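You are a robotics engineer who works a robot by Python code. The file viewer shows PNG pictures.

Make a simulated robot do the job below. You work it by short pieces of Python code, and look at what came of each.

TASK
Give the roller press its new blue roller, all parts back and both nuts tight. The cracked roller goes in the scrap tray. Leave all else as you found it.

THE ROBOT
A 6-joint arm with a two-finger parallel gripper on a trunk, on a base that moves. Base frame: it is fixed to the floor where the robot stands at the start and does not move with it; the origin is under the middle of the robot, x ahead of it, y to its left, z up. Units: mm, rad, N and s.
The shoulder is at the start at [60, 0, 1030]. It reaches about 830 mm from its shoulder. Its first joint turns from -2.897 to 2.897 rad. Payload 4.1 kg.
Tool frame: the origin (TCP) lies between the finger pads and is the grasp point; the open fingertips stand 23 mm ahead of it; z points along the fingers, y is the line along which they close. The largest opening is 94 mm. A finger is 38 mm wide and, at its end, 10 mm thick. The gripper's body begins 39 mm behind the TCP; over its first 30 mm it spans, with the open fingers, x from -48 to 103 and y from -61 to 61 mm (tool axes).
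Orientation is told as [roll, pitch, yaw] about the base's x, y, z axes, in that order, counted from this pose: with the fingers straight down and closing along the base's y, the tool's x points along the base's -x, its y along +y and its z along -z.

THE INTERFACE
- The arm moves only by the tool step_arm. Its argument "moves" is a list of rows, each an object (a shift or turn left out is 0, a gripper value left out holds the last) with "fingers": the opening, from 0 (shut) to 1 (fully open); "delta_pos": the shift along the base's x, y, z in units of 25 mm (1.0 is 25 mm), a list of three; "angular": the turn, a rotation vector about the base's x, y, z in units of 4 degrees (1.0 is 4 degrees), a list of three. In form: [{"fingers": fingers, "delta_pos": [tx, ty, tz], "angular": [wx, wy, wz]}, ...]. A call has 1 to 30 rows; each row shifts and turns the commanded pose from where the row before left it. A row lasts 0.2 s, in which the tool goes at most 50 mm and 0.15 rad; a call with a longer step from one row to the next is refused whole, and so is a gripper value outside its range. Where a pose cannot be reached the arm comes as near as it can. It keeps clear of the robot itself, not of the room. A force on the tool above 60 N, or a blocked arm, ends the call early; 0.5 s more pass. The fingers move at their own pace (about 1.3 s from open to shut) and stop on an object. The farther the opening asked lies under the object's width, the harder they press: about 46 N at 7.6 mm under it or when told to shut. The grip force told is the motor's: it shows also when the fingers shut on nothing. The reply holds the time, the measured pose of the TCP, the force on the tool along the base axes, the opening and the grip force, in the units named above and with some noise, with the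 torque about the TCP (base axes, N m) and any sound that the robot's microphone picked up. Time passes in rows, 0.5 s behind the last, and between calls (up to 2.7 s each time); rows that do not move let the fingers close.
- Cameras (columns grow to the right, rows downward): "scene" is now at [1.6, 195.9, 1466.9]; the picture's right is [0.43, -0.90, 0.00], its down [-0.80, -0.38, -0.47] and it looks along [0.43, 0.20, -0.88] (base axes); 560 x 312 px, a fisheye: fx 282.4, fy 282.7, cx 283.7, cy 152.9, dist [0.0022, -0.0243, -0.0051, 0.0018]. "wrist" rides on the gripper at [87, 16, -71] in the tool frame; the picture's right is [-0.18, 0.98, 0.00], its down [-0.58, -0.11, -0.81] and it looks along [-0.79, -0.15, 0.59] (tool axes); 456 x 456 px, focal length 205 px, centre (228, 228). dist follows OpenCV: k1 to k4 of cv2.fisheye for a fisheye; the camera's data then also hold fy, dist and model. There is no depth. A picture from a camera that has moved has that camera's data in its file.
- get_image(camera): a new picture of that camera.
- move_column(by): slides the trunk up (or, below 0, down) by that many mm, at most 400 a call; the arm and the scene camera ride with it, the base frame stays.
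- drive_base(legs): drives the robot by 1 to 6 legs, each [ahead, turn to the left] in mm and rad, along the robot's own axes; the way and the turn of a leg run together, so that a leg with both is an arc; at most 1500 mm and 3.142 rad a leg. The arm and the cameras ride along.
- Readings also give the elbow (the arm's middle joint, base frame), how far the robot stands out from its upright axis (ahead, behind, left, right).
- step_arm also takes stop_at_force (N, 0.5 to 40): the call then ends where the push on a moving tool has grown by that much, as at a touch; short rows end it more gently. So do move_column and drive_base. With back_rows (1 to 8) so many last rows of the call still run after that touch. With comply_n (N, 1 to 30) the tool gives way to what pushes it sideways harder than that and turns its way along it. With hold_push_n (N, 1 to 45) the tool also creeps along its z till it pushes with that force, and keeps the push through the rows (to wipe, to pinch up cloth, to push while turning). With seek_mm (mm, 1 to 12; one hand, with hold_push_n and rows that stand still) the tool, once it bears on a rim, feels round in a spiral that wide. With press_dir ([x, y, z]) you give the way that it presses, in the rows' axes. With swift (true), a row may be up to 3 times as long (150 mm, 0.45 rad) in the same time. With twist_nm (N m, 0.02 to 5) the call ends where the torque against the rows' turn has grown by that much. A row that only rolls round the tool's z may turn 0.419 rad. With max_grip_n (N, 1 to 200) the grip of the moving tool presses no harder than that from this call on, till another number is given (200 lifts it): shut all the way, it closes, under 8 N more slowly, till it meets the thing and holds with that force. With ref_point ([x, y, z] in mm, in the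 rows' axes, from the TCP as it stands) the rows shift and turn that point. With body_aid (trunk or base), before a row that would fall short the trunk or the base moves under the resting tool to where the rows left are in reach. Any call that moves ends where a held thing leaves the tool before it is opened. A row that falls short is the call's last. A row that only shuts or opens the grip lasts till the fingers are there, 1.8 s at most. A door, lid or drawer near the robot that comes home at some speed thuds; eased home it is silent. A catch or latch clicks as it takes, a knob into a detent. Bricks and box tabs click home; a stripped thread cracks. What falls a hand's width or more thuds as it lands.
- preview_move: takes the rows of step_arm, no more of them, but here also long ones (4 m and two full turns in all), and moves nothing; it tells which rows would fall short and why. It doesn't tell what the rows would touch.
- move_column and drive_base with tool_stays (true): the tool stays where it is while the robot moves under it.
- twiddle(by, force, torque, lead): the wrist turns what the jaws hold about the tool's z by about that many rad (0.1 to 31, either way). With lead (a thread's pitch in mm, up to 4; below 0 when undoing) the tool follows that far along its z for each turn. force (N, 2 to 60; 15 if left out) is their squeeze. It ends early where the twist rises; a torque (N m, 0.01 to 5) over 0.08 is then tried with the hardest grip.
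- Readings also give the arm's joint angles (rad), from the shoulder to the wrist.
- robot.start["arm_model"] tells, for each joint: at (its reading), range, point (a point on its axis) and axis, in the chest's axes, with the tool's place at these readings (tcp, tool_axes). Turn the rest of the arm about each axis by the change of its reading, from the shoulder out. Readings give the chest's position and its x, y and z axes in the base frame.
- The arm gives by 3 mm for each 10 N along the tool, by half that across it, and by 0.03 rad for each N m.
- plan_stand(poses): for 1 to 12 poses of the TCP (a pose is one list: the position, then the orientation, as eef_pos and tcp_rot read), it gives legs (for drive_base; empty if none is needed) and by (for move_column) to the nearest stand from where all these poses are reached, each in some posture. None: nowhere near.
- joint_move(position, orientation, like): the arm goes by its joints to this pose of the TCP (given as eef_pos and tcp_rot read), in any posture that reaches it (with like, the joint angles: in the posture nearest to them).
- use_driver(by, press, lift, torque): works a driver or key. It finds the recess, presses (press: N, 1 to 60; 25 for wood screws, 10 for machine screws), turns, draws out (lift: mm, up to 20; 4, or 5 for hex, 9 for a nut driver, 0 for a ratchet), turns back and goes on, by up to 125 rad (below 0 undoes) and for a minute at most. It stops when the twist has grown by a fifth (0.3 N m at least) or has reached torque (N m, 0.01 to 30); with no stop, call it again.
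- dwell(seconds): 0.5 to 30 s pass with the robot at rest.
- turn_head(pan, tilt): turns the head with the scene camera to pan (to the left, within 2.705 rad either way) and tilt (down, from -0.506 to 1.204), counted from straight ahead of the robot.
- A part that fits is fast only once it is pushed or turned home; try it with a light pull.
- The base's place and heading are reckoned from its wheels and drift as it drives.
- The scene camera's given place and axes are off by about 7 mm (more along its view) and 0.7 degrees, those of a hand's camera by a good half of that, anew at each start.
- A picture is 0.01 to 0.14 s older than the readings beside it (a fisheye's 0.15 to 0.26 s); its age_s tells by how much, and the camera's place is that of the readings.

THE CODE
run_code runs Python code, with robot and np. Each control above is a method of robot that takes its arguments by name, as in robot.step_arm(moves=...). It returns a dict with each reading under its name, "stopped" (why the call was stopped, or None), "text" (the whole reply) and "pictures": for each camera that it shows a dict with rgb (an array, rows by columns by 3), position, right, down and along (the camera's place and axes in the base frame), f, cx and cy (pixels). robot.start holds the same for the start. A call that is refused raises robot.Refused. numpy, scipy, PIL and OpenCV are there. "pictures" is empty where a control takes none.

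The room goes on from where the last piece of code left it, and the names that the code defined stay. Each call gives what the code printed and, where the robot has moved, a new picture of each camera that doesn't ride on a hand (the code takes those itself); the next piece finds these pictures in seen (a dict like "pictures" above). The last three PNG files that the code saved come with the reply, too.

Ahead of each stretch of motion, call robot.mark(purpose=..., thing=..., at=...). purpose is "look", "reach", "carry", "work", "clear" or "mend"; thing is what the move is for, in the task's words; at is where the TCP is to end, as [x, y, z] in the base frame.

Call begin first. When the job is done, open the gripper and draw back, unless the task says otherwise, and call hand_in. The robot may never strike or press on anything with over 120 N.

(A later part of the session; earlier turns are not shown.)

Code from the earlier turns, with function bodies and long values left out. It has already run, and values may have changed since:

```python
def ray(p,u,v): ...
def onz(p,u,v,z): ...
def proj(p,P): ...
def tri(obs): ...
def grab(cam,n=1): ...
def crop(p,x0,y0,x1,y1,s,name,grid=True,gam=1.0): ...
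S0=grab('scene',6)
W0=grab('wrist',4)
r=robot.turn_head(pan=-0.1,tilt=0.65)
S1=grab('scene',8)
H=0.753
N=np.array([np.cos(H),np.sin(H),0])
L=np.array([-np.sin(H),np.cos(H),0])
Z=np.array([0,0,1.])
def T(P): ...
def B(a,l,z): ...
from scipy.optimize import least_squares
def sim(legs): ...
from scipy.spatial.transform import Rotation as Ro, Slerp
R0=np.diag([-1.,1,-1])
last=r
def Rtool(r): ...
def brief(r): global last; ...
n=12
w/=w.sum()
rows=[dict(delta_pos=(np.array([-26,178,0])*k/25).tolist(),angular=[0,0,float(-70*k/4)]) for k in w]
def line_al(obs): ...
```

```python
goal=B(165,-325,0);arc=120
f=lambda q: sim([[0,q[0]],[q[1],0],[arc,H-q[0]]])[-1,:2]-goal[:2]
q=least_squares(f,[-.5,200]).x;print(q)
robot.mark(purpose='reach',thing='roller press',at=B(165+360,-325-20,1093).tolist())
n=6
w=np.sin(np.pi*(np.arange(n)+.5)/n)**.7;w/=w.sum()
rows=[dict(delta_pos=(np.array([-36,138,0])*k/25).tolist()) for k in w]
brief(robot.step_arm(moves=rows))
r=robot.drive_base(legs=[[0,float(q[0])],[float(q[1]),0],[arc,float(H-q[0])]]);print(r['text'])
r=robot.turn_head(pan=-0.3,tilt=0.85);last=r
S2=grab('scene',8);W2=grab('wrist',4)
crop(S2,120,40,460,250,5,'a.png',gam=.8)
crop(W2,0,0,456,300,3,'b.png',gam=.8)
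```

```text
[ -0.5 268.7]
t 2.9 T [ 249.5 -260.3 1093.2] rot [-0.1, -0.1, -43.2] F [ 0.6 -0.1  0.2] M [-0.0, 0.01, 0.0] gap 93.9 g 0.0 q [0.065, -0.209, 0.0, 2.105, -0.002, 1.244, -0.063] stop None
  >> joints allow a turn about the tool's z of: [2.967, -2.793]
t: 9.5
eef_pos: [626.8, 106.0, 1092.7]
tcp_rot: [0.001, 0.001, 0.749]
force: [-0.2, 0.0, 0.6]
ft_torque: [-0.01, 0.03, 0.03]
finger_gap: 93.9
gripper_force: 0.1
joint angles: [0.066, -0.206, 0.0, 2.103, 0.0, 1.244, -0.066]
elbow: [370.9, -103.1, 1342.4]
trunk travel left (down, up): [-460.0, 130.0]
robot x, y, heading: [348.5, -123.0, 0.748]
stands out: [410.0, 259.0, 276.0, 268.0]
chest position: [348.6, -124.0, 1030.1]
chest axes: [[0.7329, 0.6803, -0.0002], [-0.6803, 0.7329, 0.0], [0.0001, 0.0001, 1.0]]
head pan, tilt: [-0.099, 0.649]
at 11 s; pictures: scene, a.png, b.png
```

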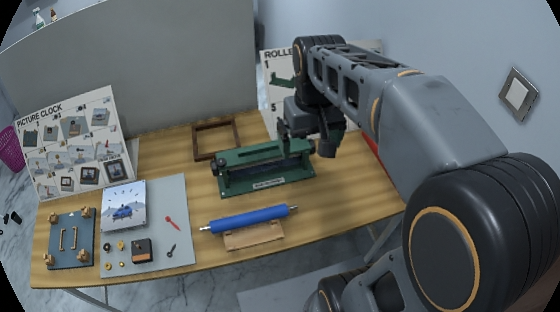

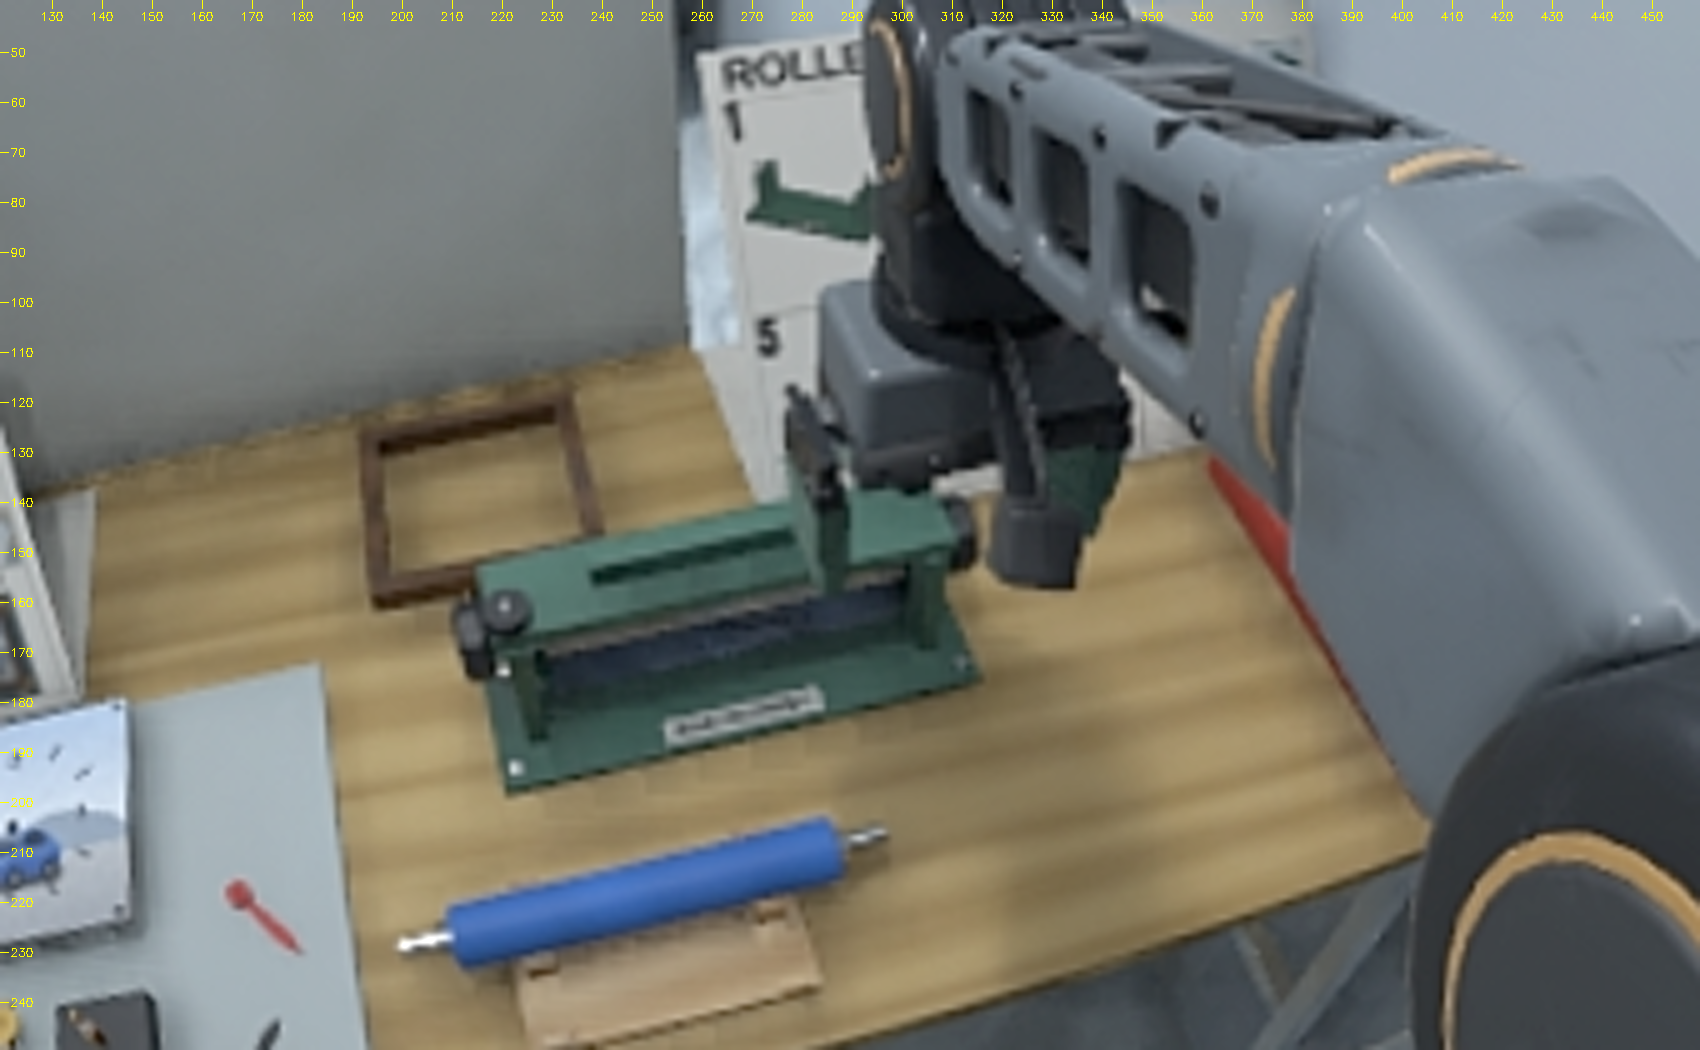

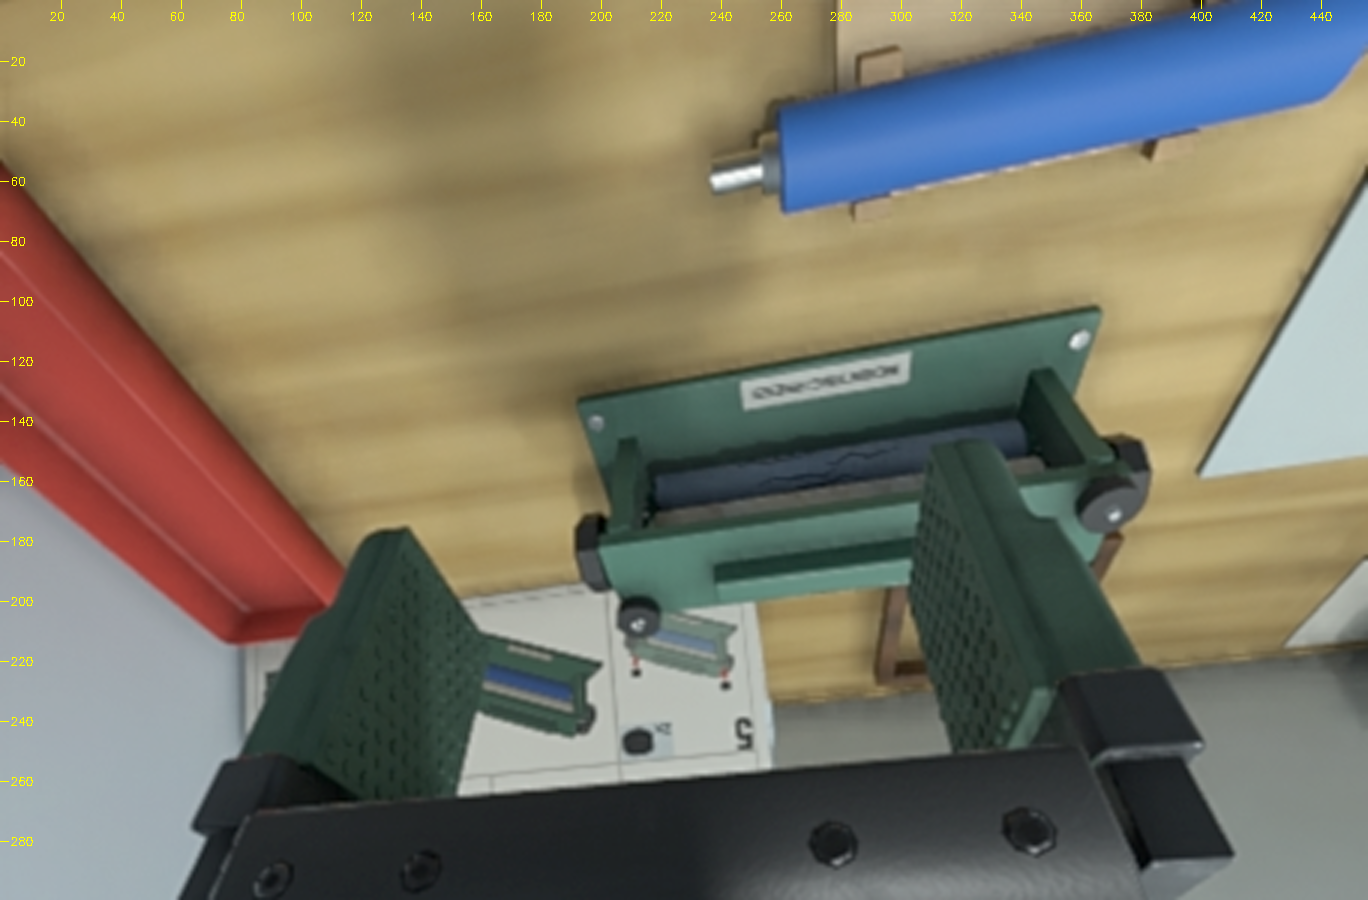

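```python
crop(W2,180,90,400,225,7,'a.png',gam=.7)
crop(S2,195,130,325,255,10,'b.png',gam=.7)
for n,o in dict(nutL=[(S2,220.7,160.6),(W2,371,171)],screwL=[(S2,222.7,193),(W2,359.3,113)],screwR=[(S2,311.7,172.3),(W2,198.5,140.5)],axR=[(S2,297,206),(W2,236.5,60)],mat=[(S2,183.7,172.3),(W2,399,158.5)],cFL=[(S2,221,198),(W2,366.5,103)],cFR=[(S2,316,175.5),(W2,192,133.5)],brFR=[(S2,311,147.5),(W2,199,182)]).items():
    X,e=tri(o);print(n,T(X),e)
print(T(W2['position']),T(S2['position']))
```

```text
nutL [ 669.7 -169.5  929.5] [[0.4, 2.1], [-0.3, 3.9]]
screwL [ 642.7 -153.8  822.3] [[1.1, 2.2], [0.9, 4.3]]
screwR [ 610.4 -407.3  867.4] [[2.2, 0.6], [3.9, 1.5]]
axR [ 524.9 -334.5  860.7] [[2.2, 0.8], [4.3, 2.9]]
mat [757.2 -44.7 814.1] [[0.5, 2.3], [-0.2, 3.7]]
cFL [ 629.8 -146.   819.5] [[1.1, 2.1], [0.9, 4.3]]
cFR [ 592.  -411.2  876.2] [[2.0, 0.2], [3.7, 0.9]]
brFR [ 761.4 -465.5  785.7] [[0.6, 1.6], [0.6, 2.3]]
[ 442.4 -334.4 1164.6] [ 189.  -187.2 1484.3]
at 11 s; pictures: a.png, b.png
```

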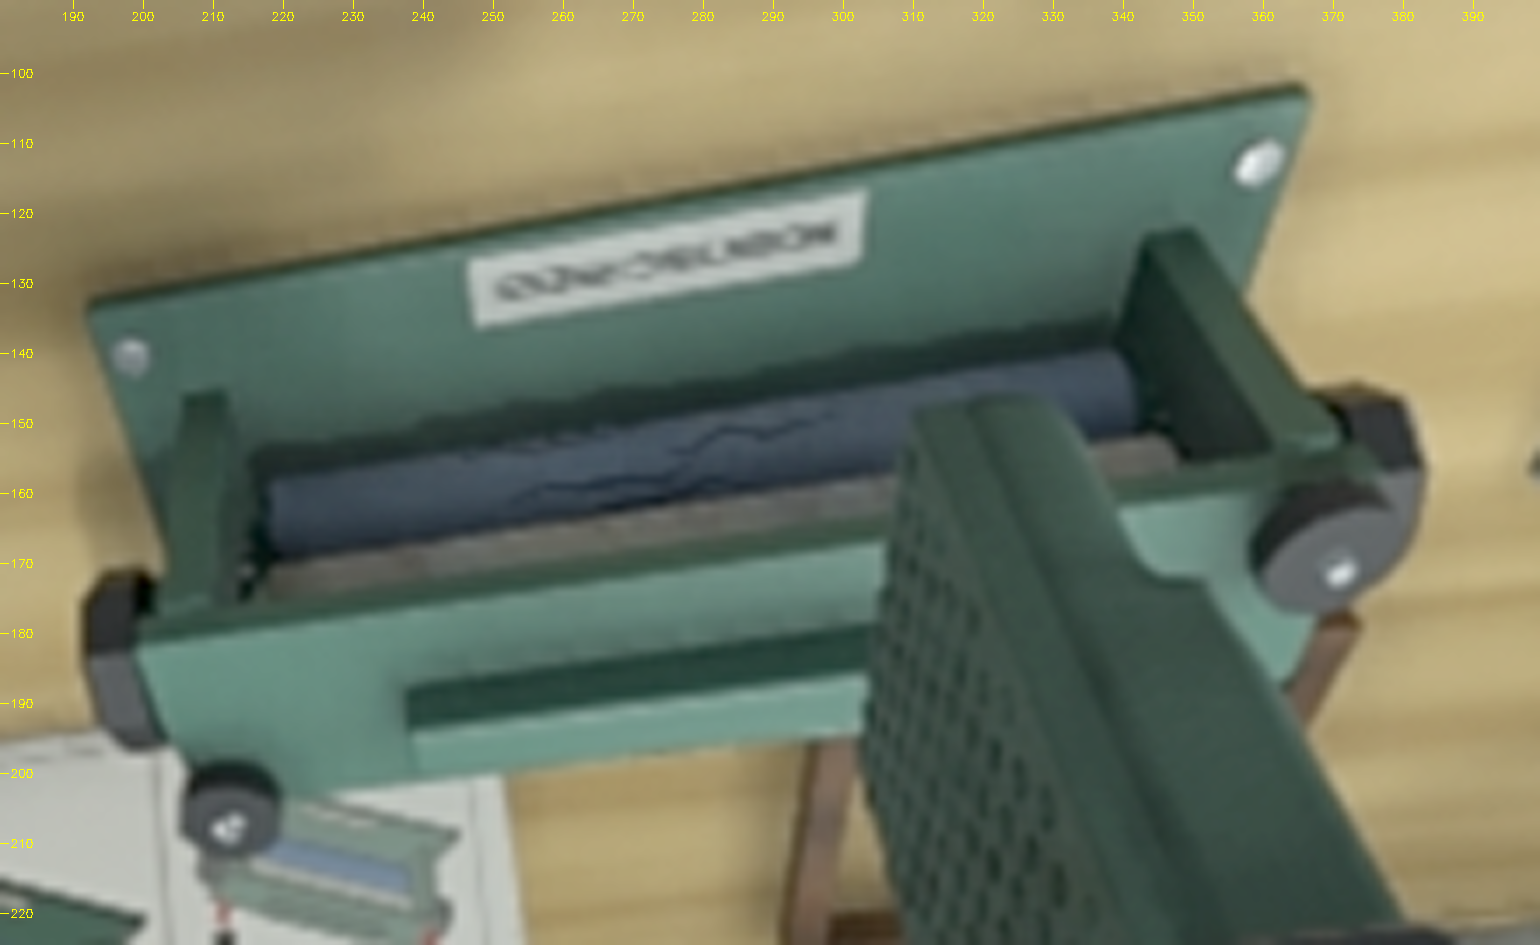

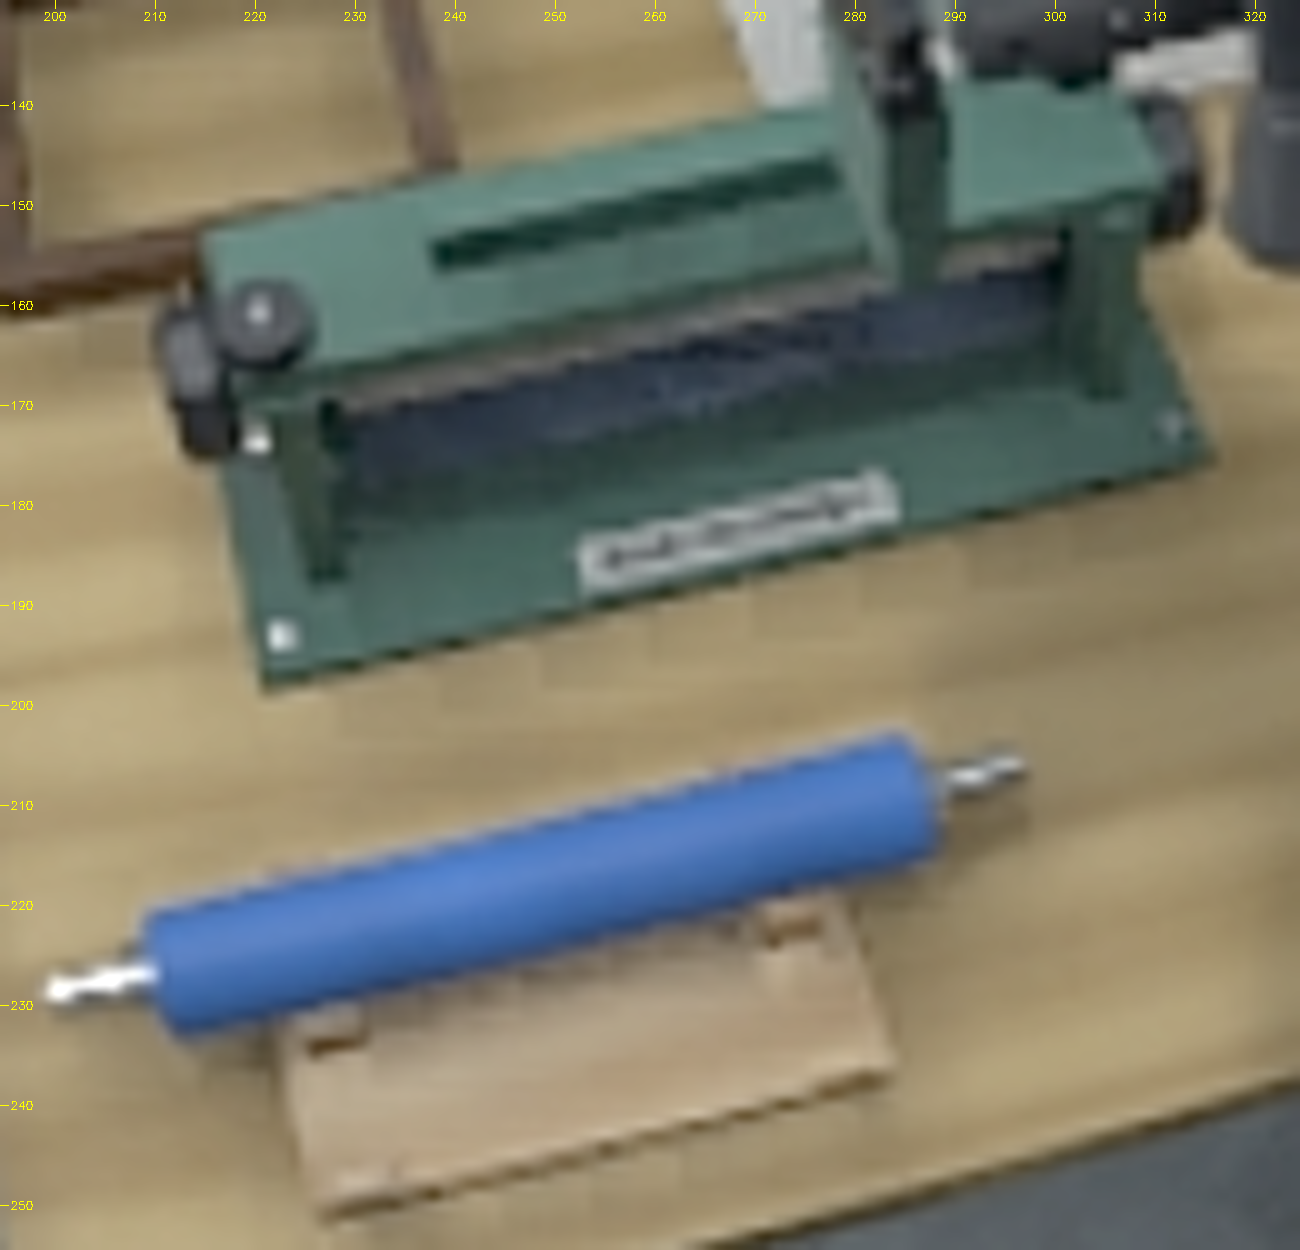

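```python
RT=np.stack([N,L,Z],1)  # table->base
def Rw(yaw,rx=0,ry=0):
    return RT@Ro.from_euler('xy',[rx,ry],degrees=True).as_matrix()@Ro.from_euler('z',yaw,degrees=True).as_matrix()@R0
def mkrows(wps,speed=32,aspeed=6.5,blend=25,start=None):
    """wps: (a,l,z,R or yaw or None,fingers or None)"""
    P=[np.array(last['eef_pos'],float) if start is None else start[0]];Rs=[Rtool(last) if start is None else start[1]];Fs=[None]
    for w in wps:
        P.append(B(*w[:3]));o=w[3] if len(w)>3 else None
        Rs.append(Rs[-1] if o is None else (Rw(o) if np.isscalar(o) else o));Fs.append(w[4] if len(w)>4 else None)
    P=np.array(P);rot=Ro.from_matrix(Rs)
    seg=[max(np.linalg.norm(P[i+1]-P[i])/speed,np.degrees((rot[i+1]*rot[i].inv()).magnitude())/aspeed,1e-3) for i in range(len(P)-1)]
    s=np.r_[0,np.cumsum(seg)];sl=Slerp(s,rot)
    def pos(t):
        for i in range(1,len(P)-1):
            b=min(blend/speed,seg[i-1]/2,seg[i]/2)
            if abs(t-s[i])<b:
                u=(t-s[i]+b)/(2*b);A=P[i]+(P[i-1]-P[i])*b/seg[i-1];C=P[i]+(P[i+1]-P[i])*b/seg[i]
                return (1-u)**2*A+2*u*(1-u)*P[i]+u*u*C
        return np.array([np.interp(t,s,P[:,k]) for k in range(3)])
    n=1
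    while True:
        k=np.arange(n);w=np.minimum(1,np.minimum((k+1)/2.2,(n-k)/2.8))
        if w.sum()>=s[-1]:break
        n+=1
    ts=np.minimum(np.cumsum(w)/w.sum()*s[-1],s[-1])
    rows=[];pp=P[0];pr=rot[0]
    for t in ts:
        p=pos(t);rr=sl([t])[0];row=dict(delta_pos=((p-pp)/25).tolist(),angular=(np.degrees((rr*pr.inv()).as_rotvec())/4).tolist())
        i=min(np.searchsorted(s,t-1e-9),len(P)-1)
        if Fs[i] is not None: row['fingers']=float(Fs[i])
        rows.append(row);pp=p;pr=rr
    return rows
def go(wps,speed=32,aspeed=6.5,blend=25,still=0,**kw):
    rows=mkrows(wps,speed,aspeed,blend)+[dict(delta_pos=[0,0,0])]*still
    for i in range(0,len(rows),30):
        r=brief(robot.step_arm(moves=rows[i:i+30],**kw))
        if r['stopped']:break
    return r
def mark(pu,th,a,l,z): robot.mark(purpose=pu,thing=th,at=[round(float(x),1) for x in B(a,l,z)])
def wgrab(n=5):
    rs=[robot.get_image(camera='wrist') for i in range(n)]
    p=dict(rs[-1]['pictures']['wrist']);p['rgb']=np.mean([q['pictures']['wrist']['rgb'].astype(float) for q in rs],0).round().astype(np.uint8)
    p['tcp']=np.array(last['eef_pos']);p['R']=Rtool(last);p['gap']=last['finger_gap'];return p
W2['tcp']=np.array(last['eef_pos']);W2['R']=Rtool(last)
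mark('reach','left nut',668,-168,1005)
go([(610,-255,1060,0)])
W3=wgrab()
go([(668,-168,1005,0)])
W4=wgrab()
crop(W3,0,0,456,300,3,'a.png',gam=.8);crop(W4,0,0,456,300,3,'b.png',gam=.8)
```

```text
t 12.3 T [ 608.9 -253.5 1059.6] rot [0.1, 0.1, -0.2] F [ 0.4 -0.3  1.6] M [-0.0, 0.03, -0.01] gap 93.9 g 0.0 q [-0.201, 0.094, 0.0, 1.885, -0.002, 1.162, 0.201] stop None
  >> joints allow a turn about the tool's z of: [2.793, -3.142]
t 13.9 T [ 668.8 -169.4 1003.8] rot [-0.1, 0.2, 0.2] F [-0.3 -0.2 -0.3] M [0.01, -0.01, 0.02] gap 93.9 g 0.1 q [-0.356, 0.394, 0.0, 1.656, -0.002, 1.094, 0.347] stop None
  >> joints allow a turn about the tool's z of: [2.618, -3.316]
at 14 s; pictures: scene, a.png, b.png
```

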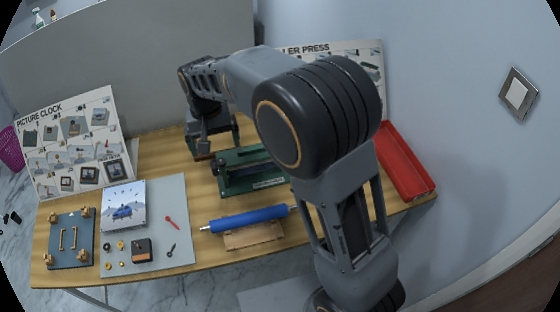

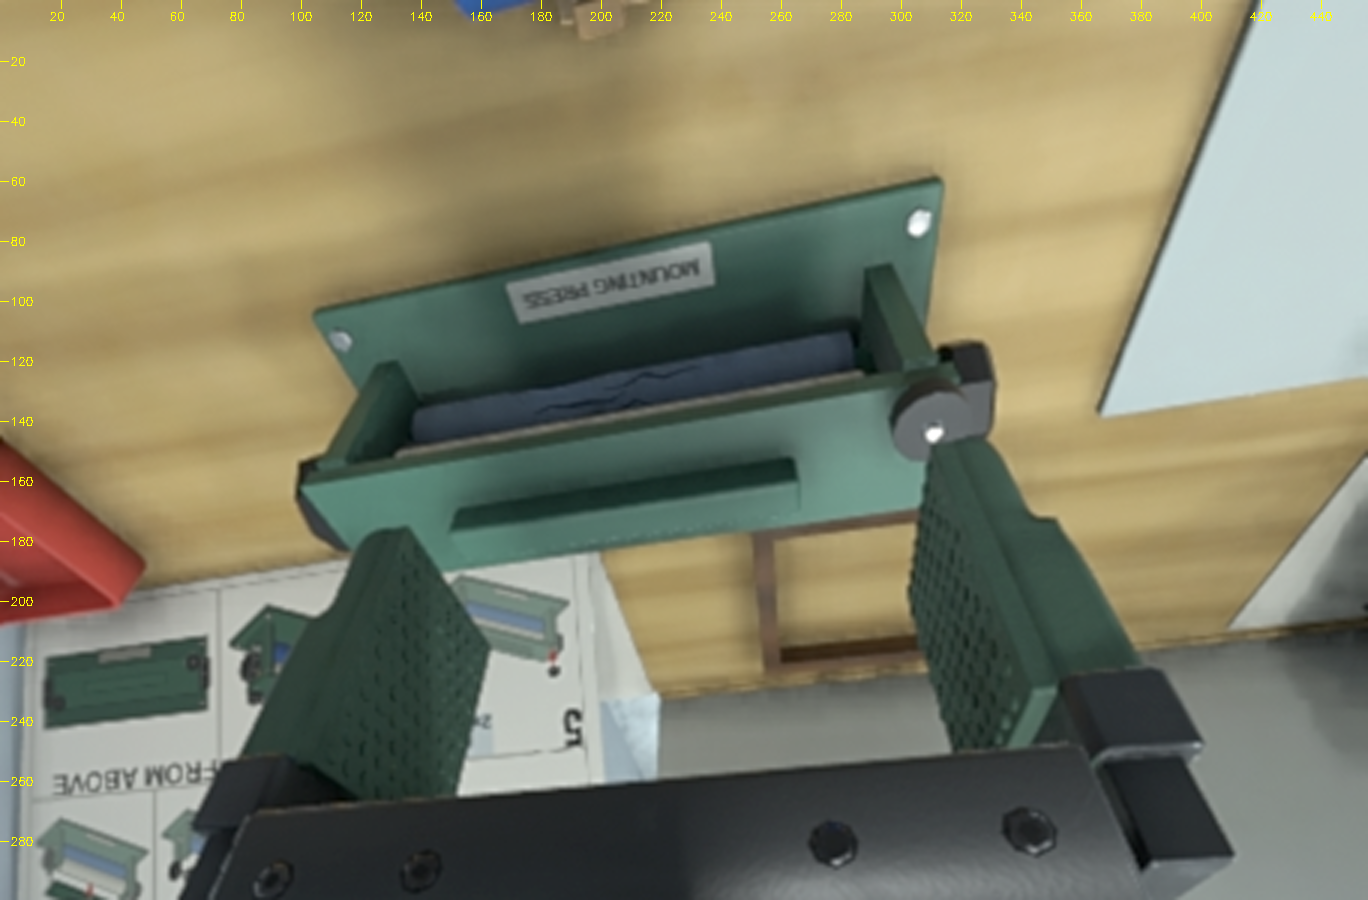

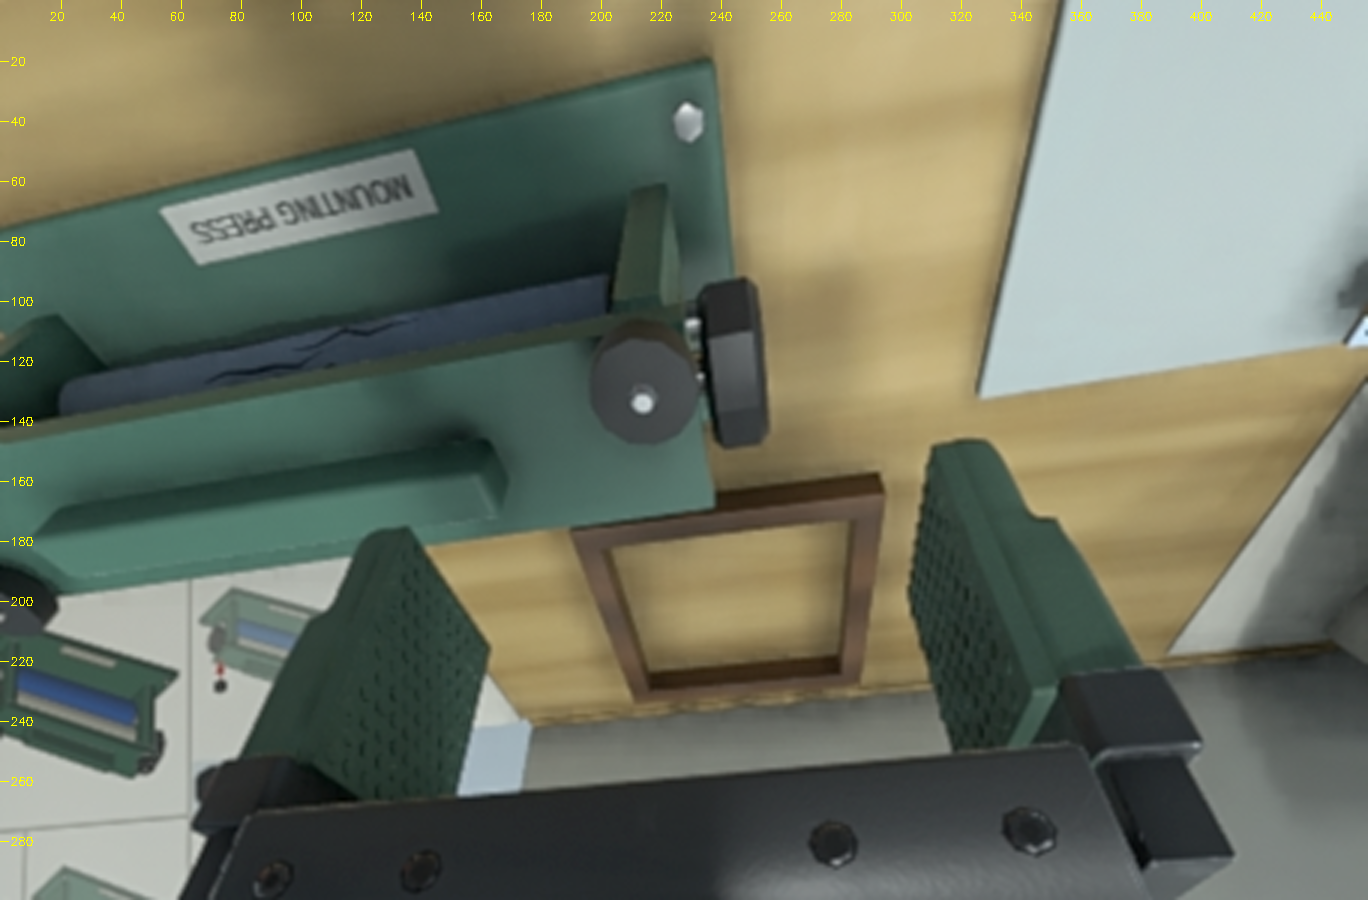

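```python
S4=grab('scene',8)
crop(W4,140,10,340,185,7,'a.png',gam=.7);crop(W3,90,50,380,200,5,'b.png',gam=.7);crop(W4,50,130,420,340,4,'c.png',gam=.6)
for p in (W2,W3,W4):
    Rc=np.stack([p['right'],p['down'],p['along']],1)
    print(np.round(p['R'].T@(p['position']-p['tcp']),2).tolist(),np.round(p['R'].T@Rc,4).tolist())
```

```text
[87.34, 16.35, -71.7] [[-0.1846, -0.5799, -0.7935], [0.9828, -0.1086, -0.1492], [0.0004, -0.8074, 0.5901]]
[86.67, 15.46, -71.1] [[-0.1843, -0.5813, -0.7926], [0.9829, -0.108, -0.1493], [0.0012, -0.8066, 0.5913]]
[87.5, 17.18, -72.26] [[-0.1844, -0.5807, -0.7928], [0.9829, -0.1095, -0.1485], [-0.0005, -0.8066, 0.591]]
at 14 s; pictures: a.png, b.png, c.png
```

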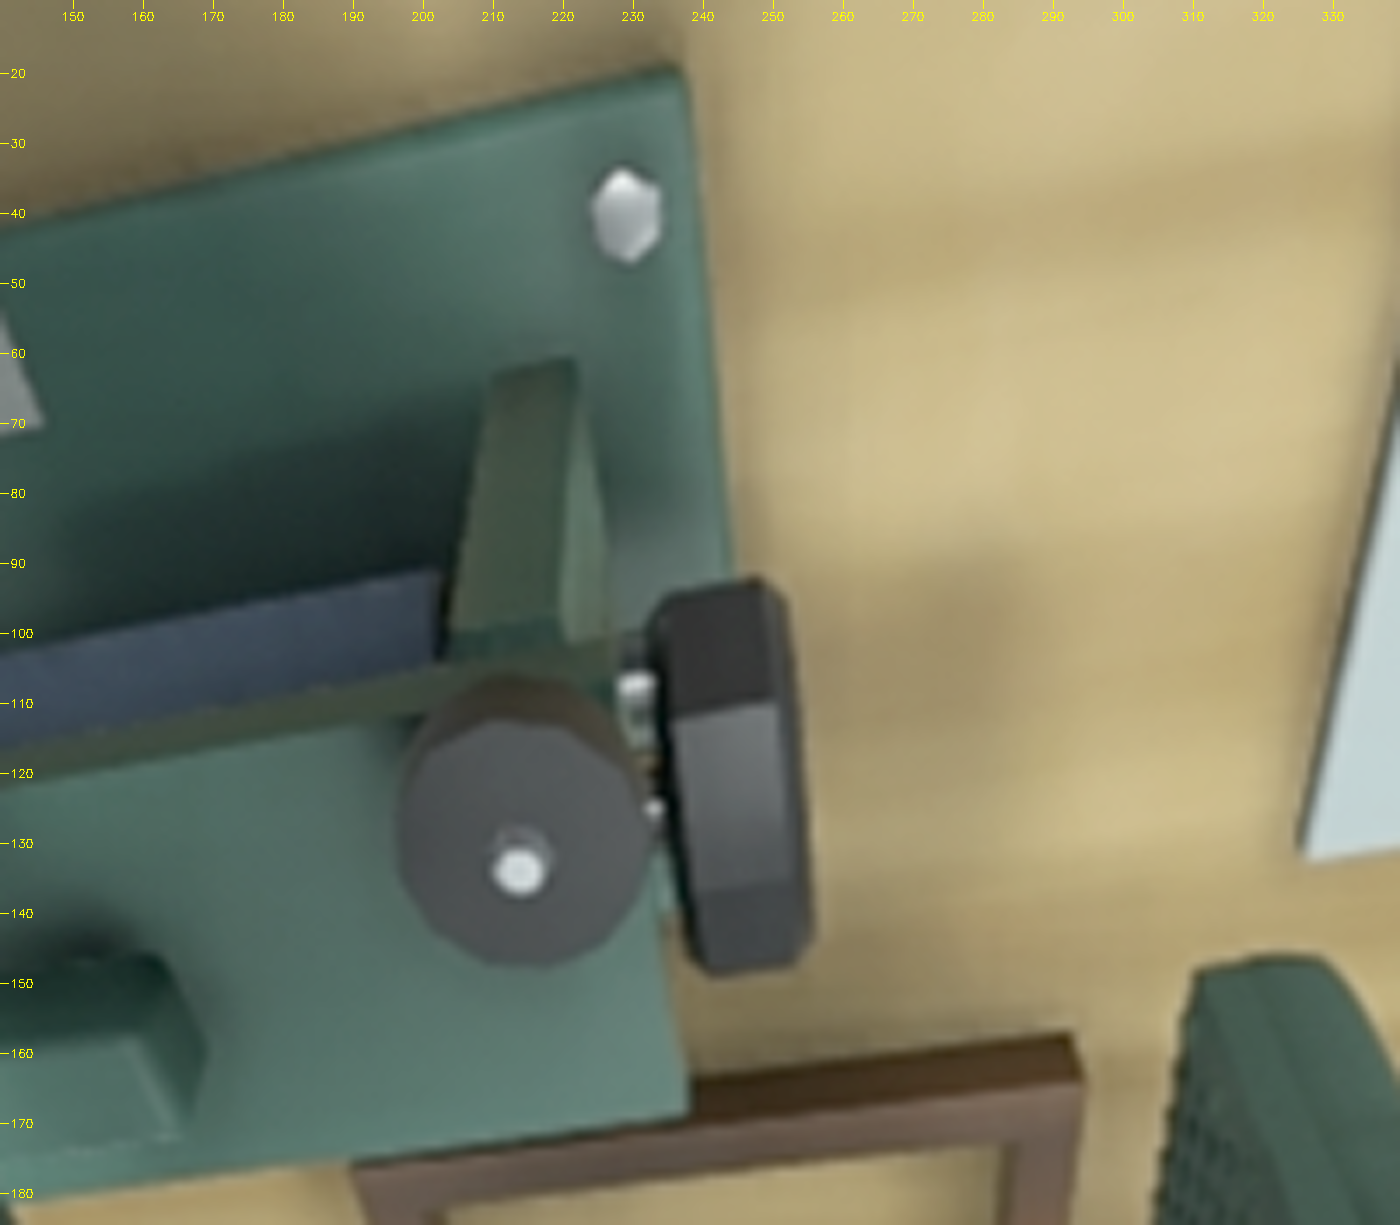

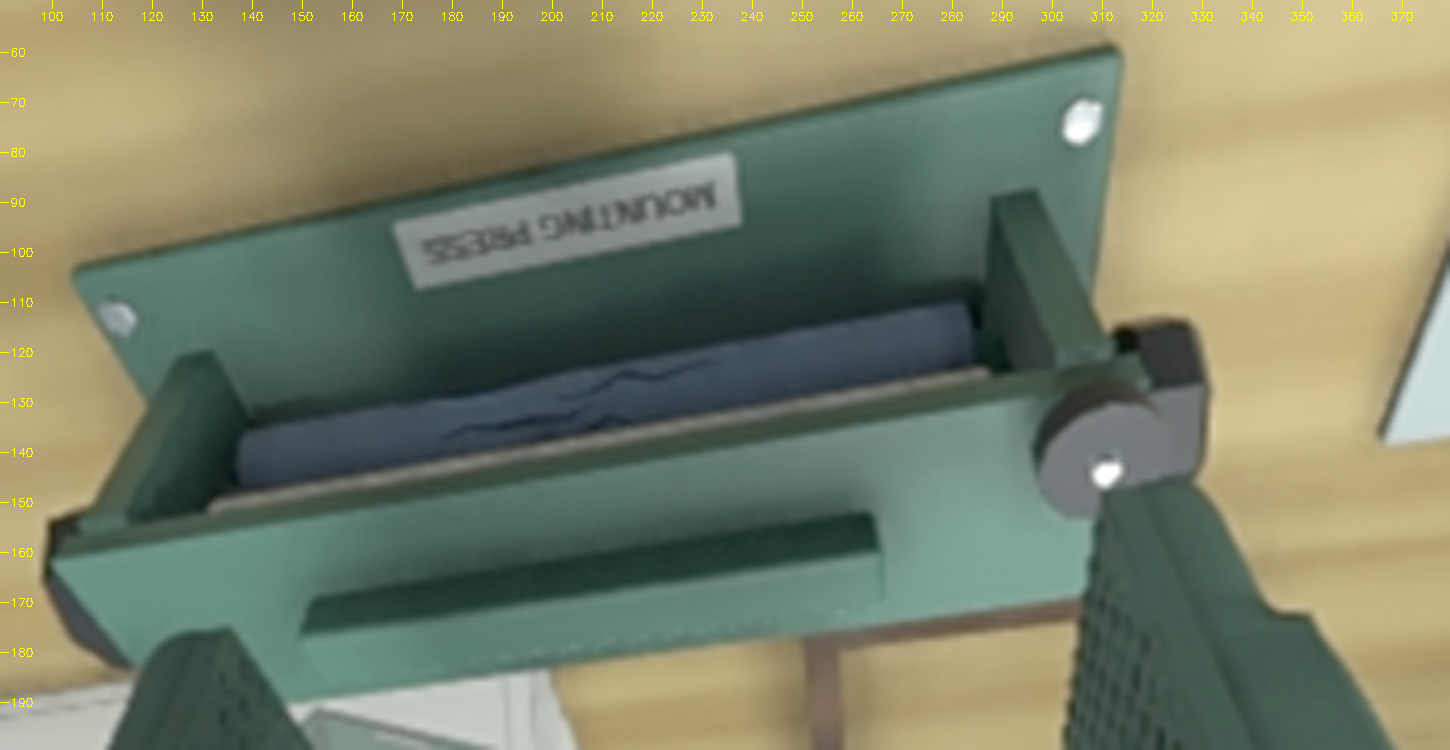

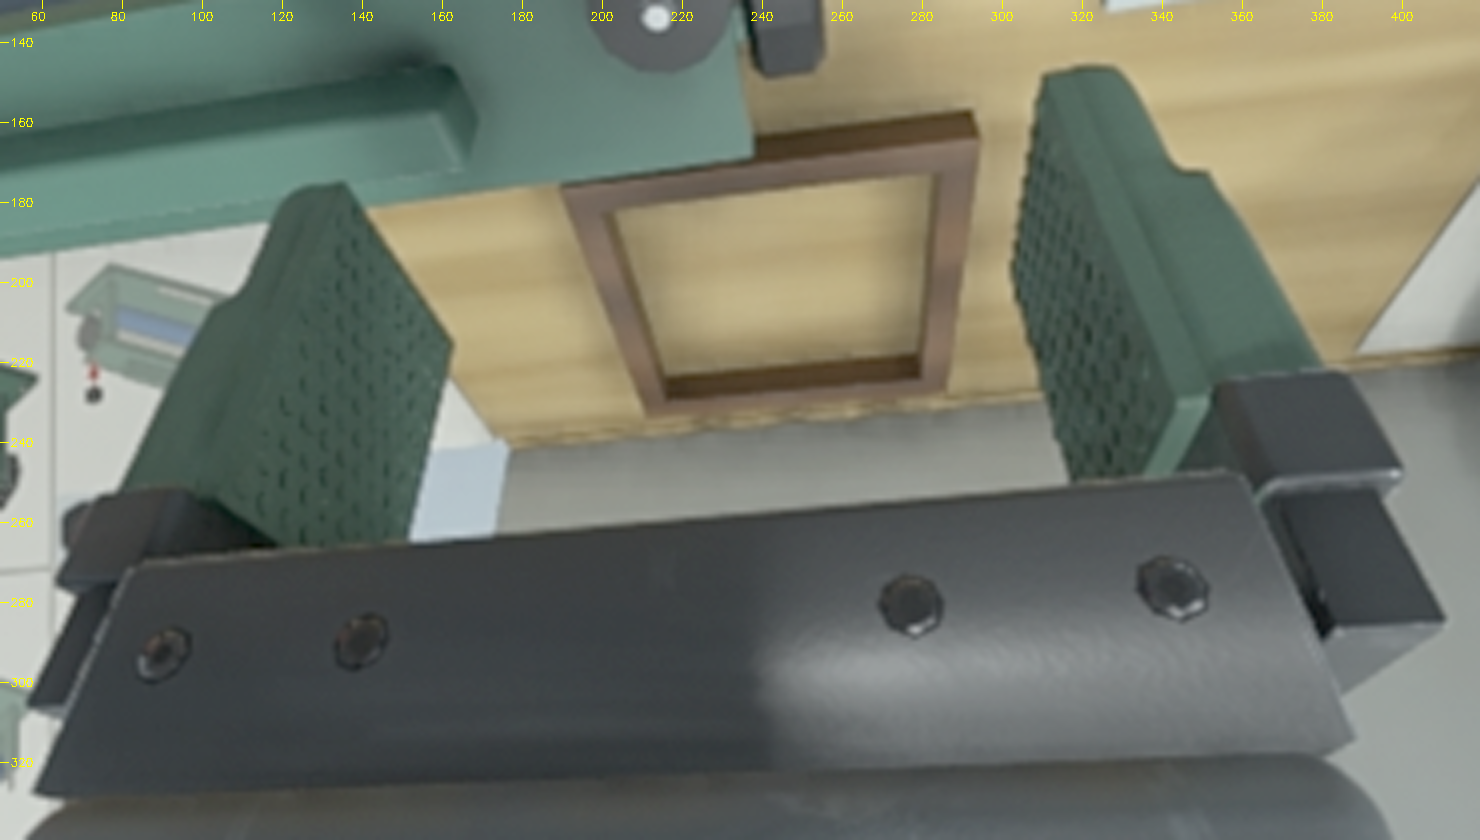

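```python
r=robot.get_image(camera='wrist');print(r['text']);p=r['pictures']['wrist']
if 'eef_pos' in r:
    Rt=Rtool(r);Rc=np.stack([p['right'],p['down'],p['along']],1);print(np.round(Rt.T@(p['position']-r['eef_pos']),2).tolist(),np.round(Rt.T@Rc,4).tolist())
s=robot.start;p=s['pictures']['wrist'];Rt=Rtool(s);Rc=np.stack([p['right'],p['down'],p['along']],1);print(np.round(Rt.T@(p['position']-s['eef_pos']),2).tolist(),np.round(Rt.T@Rc,4).tolist())
for n,o in dict(studL=[(W2,371,171.2),(W3,310.8,144.2),(W4,213.7,134)],screwL=[(W2,359.4,112.8),(W3,306,73.8),(W4,229.1,40.4)],mat=[(W2,399.3,158.7),(W3,366.5,138.3),(W4,326,132.5)],lab=[(W2,302.5,126.5),(W3,238,94.3),(W4,145.8,70.3)]).items():
    X,e=tri(o);print(n,T(X),e)
```

```text
taken
[86.42, 16.61, -72.7] [[-0.1824, -0.5823, -0.7922], [0.9832, -0.1095, -0.146], [-0.0017, -0.8055, 0.5925]]
studL [ 655.5 -176.6  936.7] [[0.1, -0.3], [-0.0, 0.5], [-0.1, -0.2]]
screwL [ 629.7 -161.   829.9] [[0.3, -0.6], [0.0, 0.5], [-0.4, 0.6]]
mat [739.6 -55.1 823.1] [[0.2, -0.4], [-0.1, 0.6], [-0.2, -0.1]]
lab [ 636.5 -246.2  828.9] [[-0.0, -0.2], [0.1, 0.3], [-0.1, -0.1]]
at 14 s; pictures: none, as the robot has not moved
```

```python
M_t=np.array([87.0,16.3,-71.6]);_M=np.array([[-0.1841,-0.581,-0.7928],[0.9829,-0.109,-0.1483],[0,-0.8065,0.5912]]);M_R=Ro.from_matrix(_M).as_matrix()
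IM=dict(W2=W2,W3=W3,W4=W4)
OBS=dict(studL=[('W2',371,171.2),('W3',310.8,144.2),('W4',213.7,134)],
 screwL=[('W2',359.4,112.8),('W3',306,73.8),('W4',229.1,40.4)],
 screwR=[('W2',198.2,140.4),('W3',113.2,113)],
 mat=[('W2',399.3,158.7),('W3',366.5,138.3),('W4',326,132.5)],
 lab1=[('W2',302.5,126.5),('W3',238,94.3),('W4',145.8,70.3)],
 lab2=[('W2',303.5,116.3),('W3',236.3,79.7),('W4',137.5,49.3)],
 lab3=[('W2',246.2,126.7),('W3',168,94),('W4',52.5,69.2)],
 lab4=[('W2',247.5,136.5),('W3',173,107.7),('W4',66,88)],
 brFR=[('W2',199,182),('W3',100,162.7)],
 frame=[('W3',250,178),('W4',190,176)],
 ribFL=[('W3',265.5,159.3),('W4',159,157)],
 ribFR=[('W2',238,194),('W3',149.7,176.7),('W4',12,180.5)],
 cheekL=[('W2',343,123),('W3',288,89.2),('W4',209.5,63)],
 cheekR=[('W2',211.5,145.5),('W3',132,120),('W4',19,104.5)],
)
HAND=[((19,47,23),(310.5,148.3),(135.5,175)),((-19,47,23),(302,197),(163,215.5))]
SYM=[((343,276.5),(90.3,293)),((277.5,280.7),(140,290)),((359,247.5),(82,271)),((388,314),(57,328))]
EXTRA=[]
def pj(Rc,c,X):
    y=Rc.T@(X-c);return 227.5+205*y[:2]/y[2]
def toolpose(p):
    Rc=Ro.from_matrix(np.stack([p['right'],p['down'],p['along']],1)).as_matrix();R=Rc@M_R.T;t=np.array(p['position'])-R@M_t
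    R=Ro.from_matrix([R,p['R']]).mean().as_matrix();t=(t+p['tcp'])/2
    return R,t
def BA(verbose=True):
    global MR,Mt,PTS
    ims=list(IM);ks=list(OBS);tp={k:toolpose(IM[k]) for k in ims}
    X0=[tri([(IM[i],u,v) for i,u,v in OBS[k]])[0] for k in ks]
    x0=np.r_[np.zeros(6),np.zeros(6*len(ims)),np.ravel(X0),np.ravel([h[0] for h in HAND]),np.ravel([[20,40,-40]]*len(SYM))].astype(float)
    def un(x):
        mR=Ro.from_rotvec(np.radians(x[:3])).as_matrix()@M_R;mt=M_t+x[3:6];i=6;cams={}
        for k in ims:
            R,t=tp[k];R=Ro.from_rotvec(np.radians(x[i:i+3])).as_matrix()@R;t=t+x[i+3:i+6];i+=6;cams[k]=(R@mR,t+R@mt,R,t)
        X=x[i:i+3*len(ks)].reshape(-1,3);i+=3*len(ks);return mR,mt,cams,X,x[i:].reshape(-1,3)
    def f(x):
        mR,mt,cams,X,Hh=un(x);res=[x[:3]/.35,x[3:6]/3]
        res.append((x[6:6+6*len(ims)].reshape(-1,6)/[.1,.1,.1,.5,.5,.5]).ravel())
        for k,P in zip(ks,X):
            for i,u,v in OBS[k]: res.append((pj(*cams[i][:2],P)-[u,v])/.45)
        for h,P in zip(HAND,Hh):
            res+= [(P-h[0])/[2,.4,1],(pj(mR,mt,P)-h[1])/1.2,(pj(mR,mt,P*[1,-1,1])-h[2])/1.2]
        res.append(np.array([Hh[0][0]+Hh[1][0],Hh[0][2]-Hh[1][2]])/.6)
        for h,P in zip(SYM,Hh[len(HAND):]):
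            res+= [(pj(mR,mt,P)-h[0])/.6,(pj(mR,mt,P*[1,-1,1])-h[1])/.6]
        D={k:T(P) for k,P in zip(ks,X)}
        for e in EXTRA: res.append(np.atleast_1d(e(D)))
        return np.concatenate(res)
    sol=least_squares(f,x0,loss='soft_l1',f_scale=1.5);MR,Mt,cams,X,Hh=un(sol.x)
    cov=np.linalg.pinv(sol.jac.T@sol.jac);sd=np.sqrt(np.diag(cov))
    for k in ims: IM[k]['cam']=cams[k]
    PTS={k:T(P) for k,P in zip(ks,X)}
    print('mount',np.round(sol.x[:6],2).tolist(),'sd',np.round(sd[:6],2).tolist(),'cost',round(sol.cost,1),'hand',Hh[:2].round(1).tolist())
    if verbose:
        for j,(k,P) in enumerate(zip(ks,X)):
            if verbose is True or k in verbose: print(k,T(P),'sd',sd[6+6*len(ims)+3*j:][:3],[np.round(pj(*cams[i][:2],P)-[u,v],1).tolist() for i,u,v in OBS[k]])
def camof(p):
    if 'cam' in p: return p['cam']
    R,t=toolpose(p);return (R@MR,t+R@Mt,R,t)
def wray(p,u,v):
    Rc,c=camof(p)[:2];d=Rc@np.array([(u-227.5)/205,(v-227.5)/205,1]);return T(c),T(d/np.linalg.norm(d))
def won(p,u,v,val,ax=2):
    c,d=wray(p,u,v);return c+d*(val-c[ax])/d[ax]
def wpj(p,X): return pj(*camof(p)[:2],B(*X))
EXTRA.append(lambda D:np.array([D['screwL'][2]-D['screwR'][2],D['lab1'][2]-D['lab2'][2],D['lab1'][2]-D['lab3'][2],D['lab1'][2]-D['lab4'][2]])/.2)
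BA()
```

```text
mount [0.04, -0.14, -0.15, -3.65, 1.23, 2.51] sd [0.1, 0.26, 0.19, 1.0, 0.57, 1.18] cost 18.3 hand [[18.0, 47.1, 22.8], [-17.9, 47.1, 22.9]]
studL [ 658.8 -174.9  936.3] sd [1.1 1.  1.8] [[0.0, -0.0], [-0.0, -0.0], [0.0, 0.0]]
screwL [ 633.6 -159.3  829.7] sd [1.1 1.1 2.2] [[0.1, -0.3], [0.0, -0.1], [-0.1, 0.2]]
screwR [ 631.5 -419.5  829.7] sd [1.7 1.3 2.2] [[0.1, -0.1], [-0.1, 0.1]]
mat [741.4 -54.8 825.4] sd [1.5 3.3 4.2] [[0.0, -0.0], [-0.1, 0.2], [0.0, -0.1]]
lab1 [ 641.2 -244.1  827.8] sd [1.2 1.  1.8] [[-0.3, 0.1], [-0.0, -0.0], [0.2, -0.1]]
lab2 [ 624.8 -243.9  827.8] sd [1.2 1.  1.8] [[-0.0, 0.3], [0.0, 0.2], [0.0, -0.3]]
lab3 [ 624.  -334.7  827.8] sd [1.3 1.1 1.8] [[0.2, -0.1], [-0.0, 0.2], [-0.1, -0.0]]
lab4 [ 640.9 -334.8  827.8] sd [1.4 1.1 1.8] [[-0.0, -0.4], [-0.0, -0.1], [0.0, 0.3]]
brFR [ 648.4 -416.   919.4] sd [1.9 1.1 2.1] [[-0.1, 0.4], [0.0, -0.3]]
frame [ 771.4 -241.7  835. ] sd [2.8 1.7 3.7] [[-0.0, -3.0], [0.0, 0.9]]
ribFL [ 669.7 -221.   935.4] sd [1.3 0.9 1.8] [[-0.0, 0.5], [0.0, -0.3]]
ribFR [ 669.8 -358.9  934.1] sd [1.3 1.  1.5] [[-0.1, -0.0], [0.1, 0.6], [-0.0, -0.4]]
cheekL [ 646.2 -180.4  830.3] sd [1.2 1.1 2.4] [[0.1, 0.2], [-0.2, -0.1], [0.1, 0.0]]
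cheekR [ 645.7 -399.6  827.9] sd [1.6 1.3 2. ] [[0.0, -0.4], [0.1, -0.1], [-0.1, 0.3]]
at 14 s; pictures: none, as the robot has not moved
```

```python
del OBS['frame']
BA(['studL'])
pts=[(211.5,112.3),(220.5,113.5),(228.5,119.5),(232.7,129),(231.5,138),(226,145),(217,147.8),(208,146.5),(200.5,141),(196.3,132),(197.3,123),(203,115.5)]
for z in (930,932,934):
    P=np.array([won(W4,u,v,z) for u,v in pts])
    s=least_squares(lambda c:np.linalg.norm(P[:,:2]-c[:2],axis=1)-c[2],[659,-175,14]);print(z,s.x,s.fun.round(1))
print('nut lower edge',won(W4,212,105.8,658.8-14,0))
print('bridge BL',won(W4,238,168.3,919),'front',won(W4,180,114.7,919),won(W4,180,107.7,648.5,0))
print('studR',won(W2,212.2,208,936.3))
print('rib',won(W4,165,172.3,935),won(W4,168.7,160,919),won(W4,162,146,919))
```

```text
mount [0.03, -0.17, -0.18, -3.58, 1.16, 2.54] sd [0.1, 0.27, 0.19, 1.0, 0.57, 1.18] cost 8.7 hand [[18.0, 47.1, 22.8], [-17.9, 47.1, 22.9]]
studL [ 658.7 -174.9  936.6] sd [1.1 1.  1.8] [[0.0, -0.0], [-0.0, -0.1], [0.0, 0.0]]
930 [ 660.4 -174.9   13.2] [ 0.   0.  -0.1 -0.1  0.   0.2 -0.1 -0.  -0.   0.  -0.   0.1]
932 [ 659.4 -174.6   13.1] [ 0.   0.  -0.1 -0.1  0.   0.2 -0.1 -0.  -0.   0.  -0.   0.1]
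934 [ 658.3 -174.3   12.9] [ 0.   0.  -0.1 -0.1  0.   0.2 -0.1 -0.  -0.   0.  -0.   0.1]
nut lower edge [ 644.8 -173.2  926.3]
bridge BL [ 703.9 -163.5  919. ] front [ 649.5 -198.6  919. ] [ 648.5 -199.5  910. ]
studR [ 691.7 -404.9  936.3]
rib [ 684.9 -222.9  935. ] [ 684.4 -222.3  919. ] [ 670.7 -222.3  919. ]
at 14 s; pictures: none, as the robot has not moved
```

```python
X,e=tri([(W4,250.3,109.5),(W3,329.5,126.3),(W2,381.5,156.3)]);print(T(X),e)
for uv in [(250.3,109.5),(252,135),(248,92),(253,147)]:print(won(W4,*uv,T(X)[1]+1.7,1))
mark('reach','left nut',658.8,-174.8,946)
go([(658.8,-174.8,964,0,.45)],speed=15,still=1)
W5=wgrab()
crop(W5,120,80,340,260,6,'a.png',gam=.7)
print(wpj(W5,PTS['studL']))
```

```text
[ 658.5 -149.2  905. ] [[-0.3, 0.6], [-0.1, 0.5], [0.4, -0.7]]
[ 664.6 -147.5  897.7]
[ 697.9 -147.5  878.2]
[ 662.8 -147.5  868.7]
[ 712.8 -147.5  875.8]
t 15.1 T [ 661.6 -175.4  965. ] rot [-0.2, -0.4, 0.1] F [0.7 0.4 0.2] M [-0.01, 0.01, 0.02] gap 42.4 g 0.1 q [-0.351, 0.412, 0.0, 1.758, -0.007, 0.967, 0.347] stop None
  >> joints allow a turn about the tool's z of: [2.618, -3.316]
[224.3 178.7]
at 15 s; pictures: scene, a.png
```

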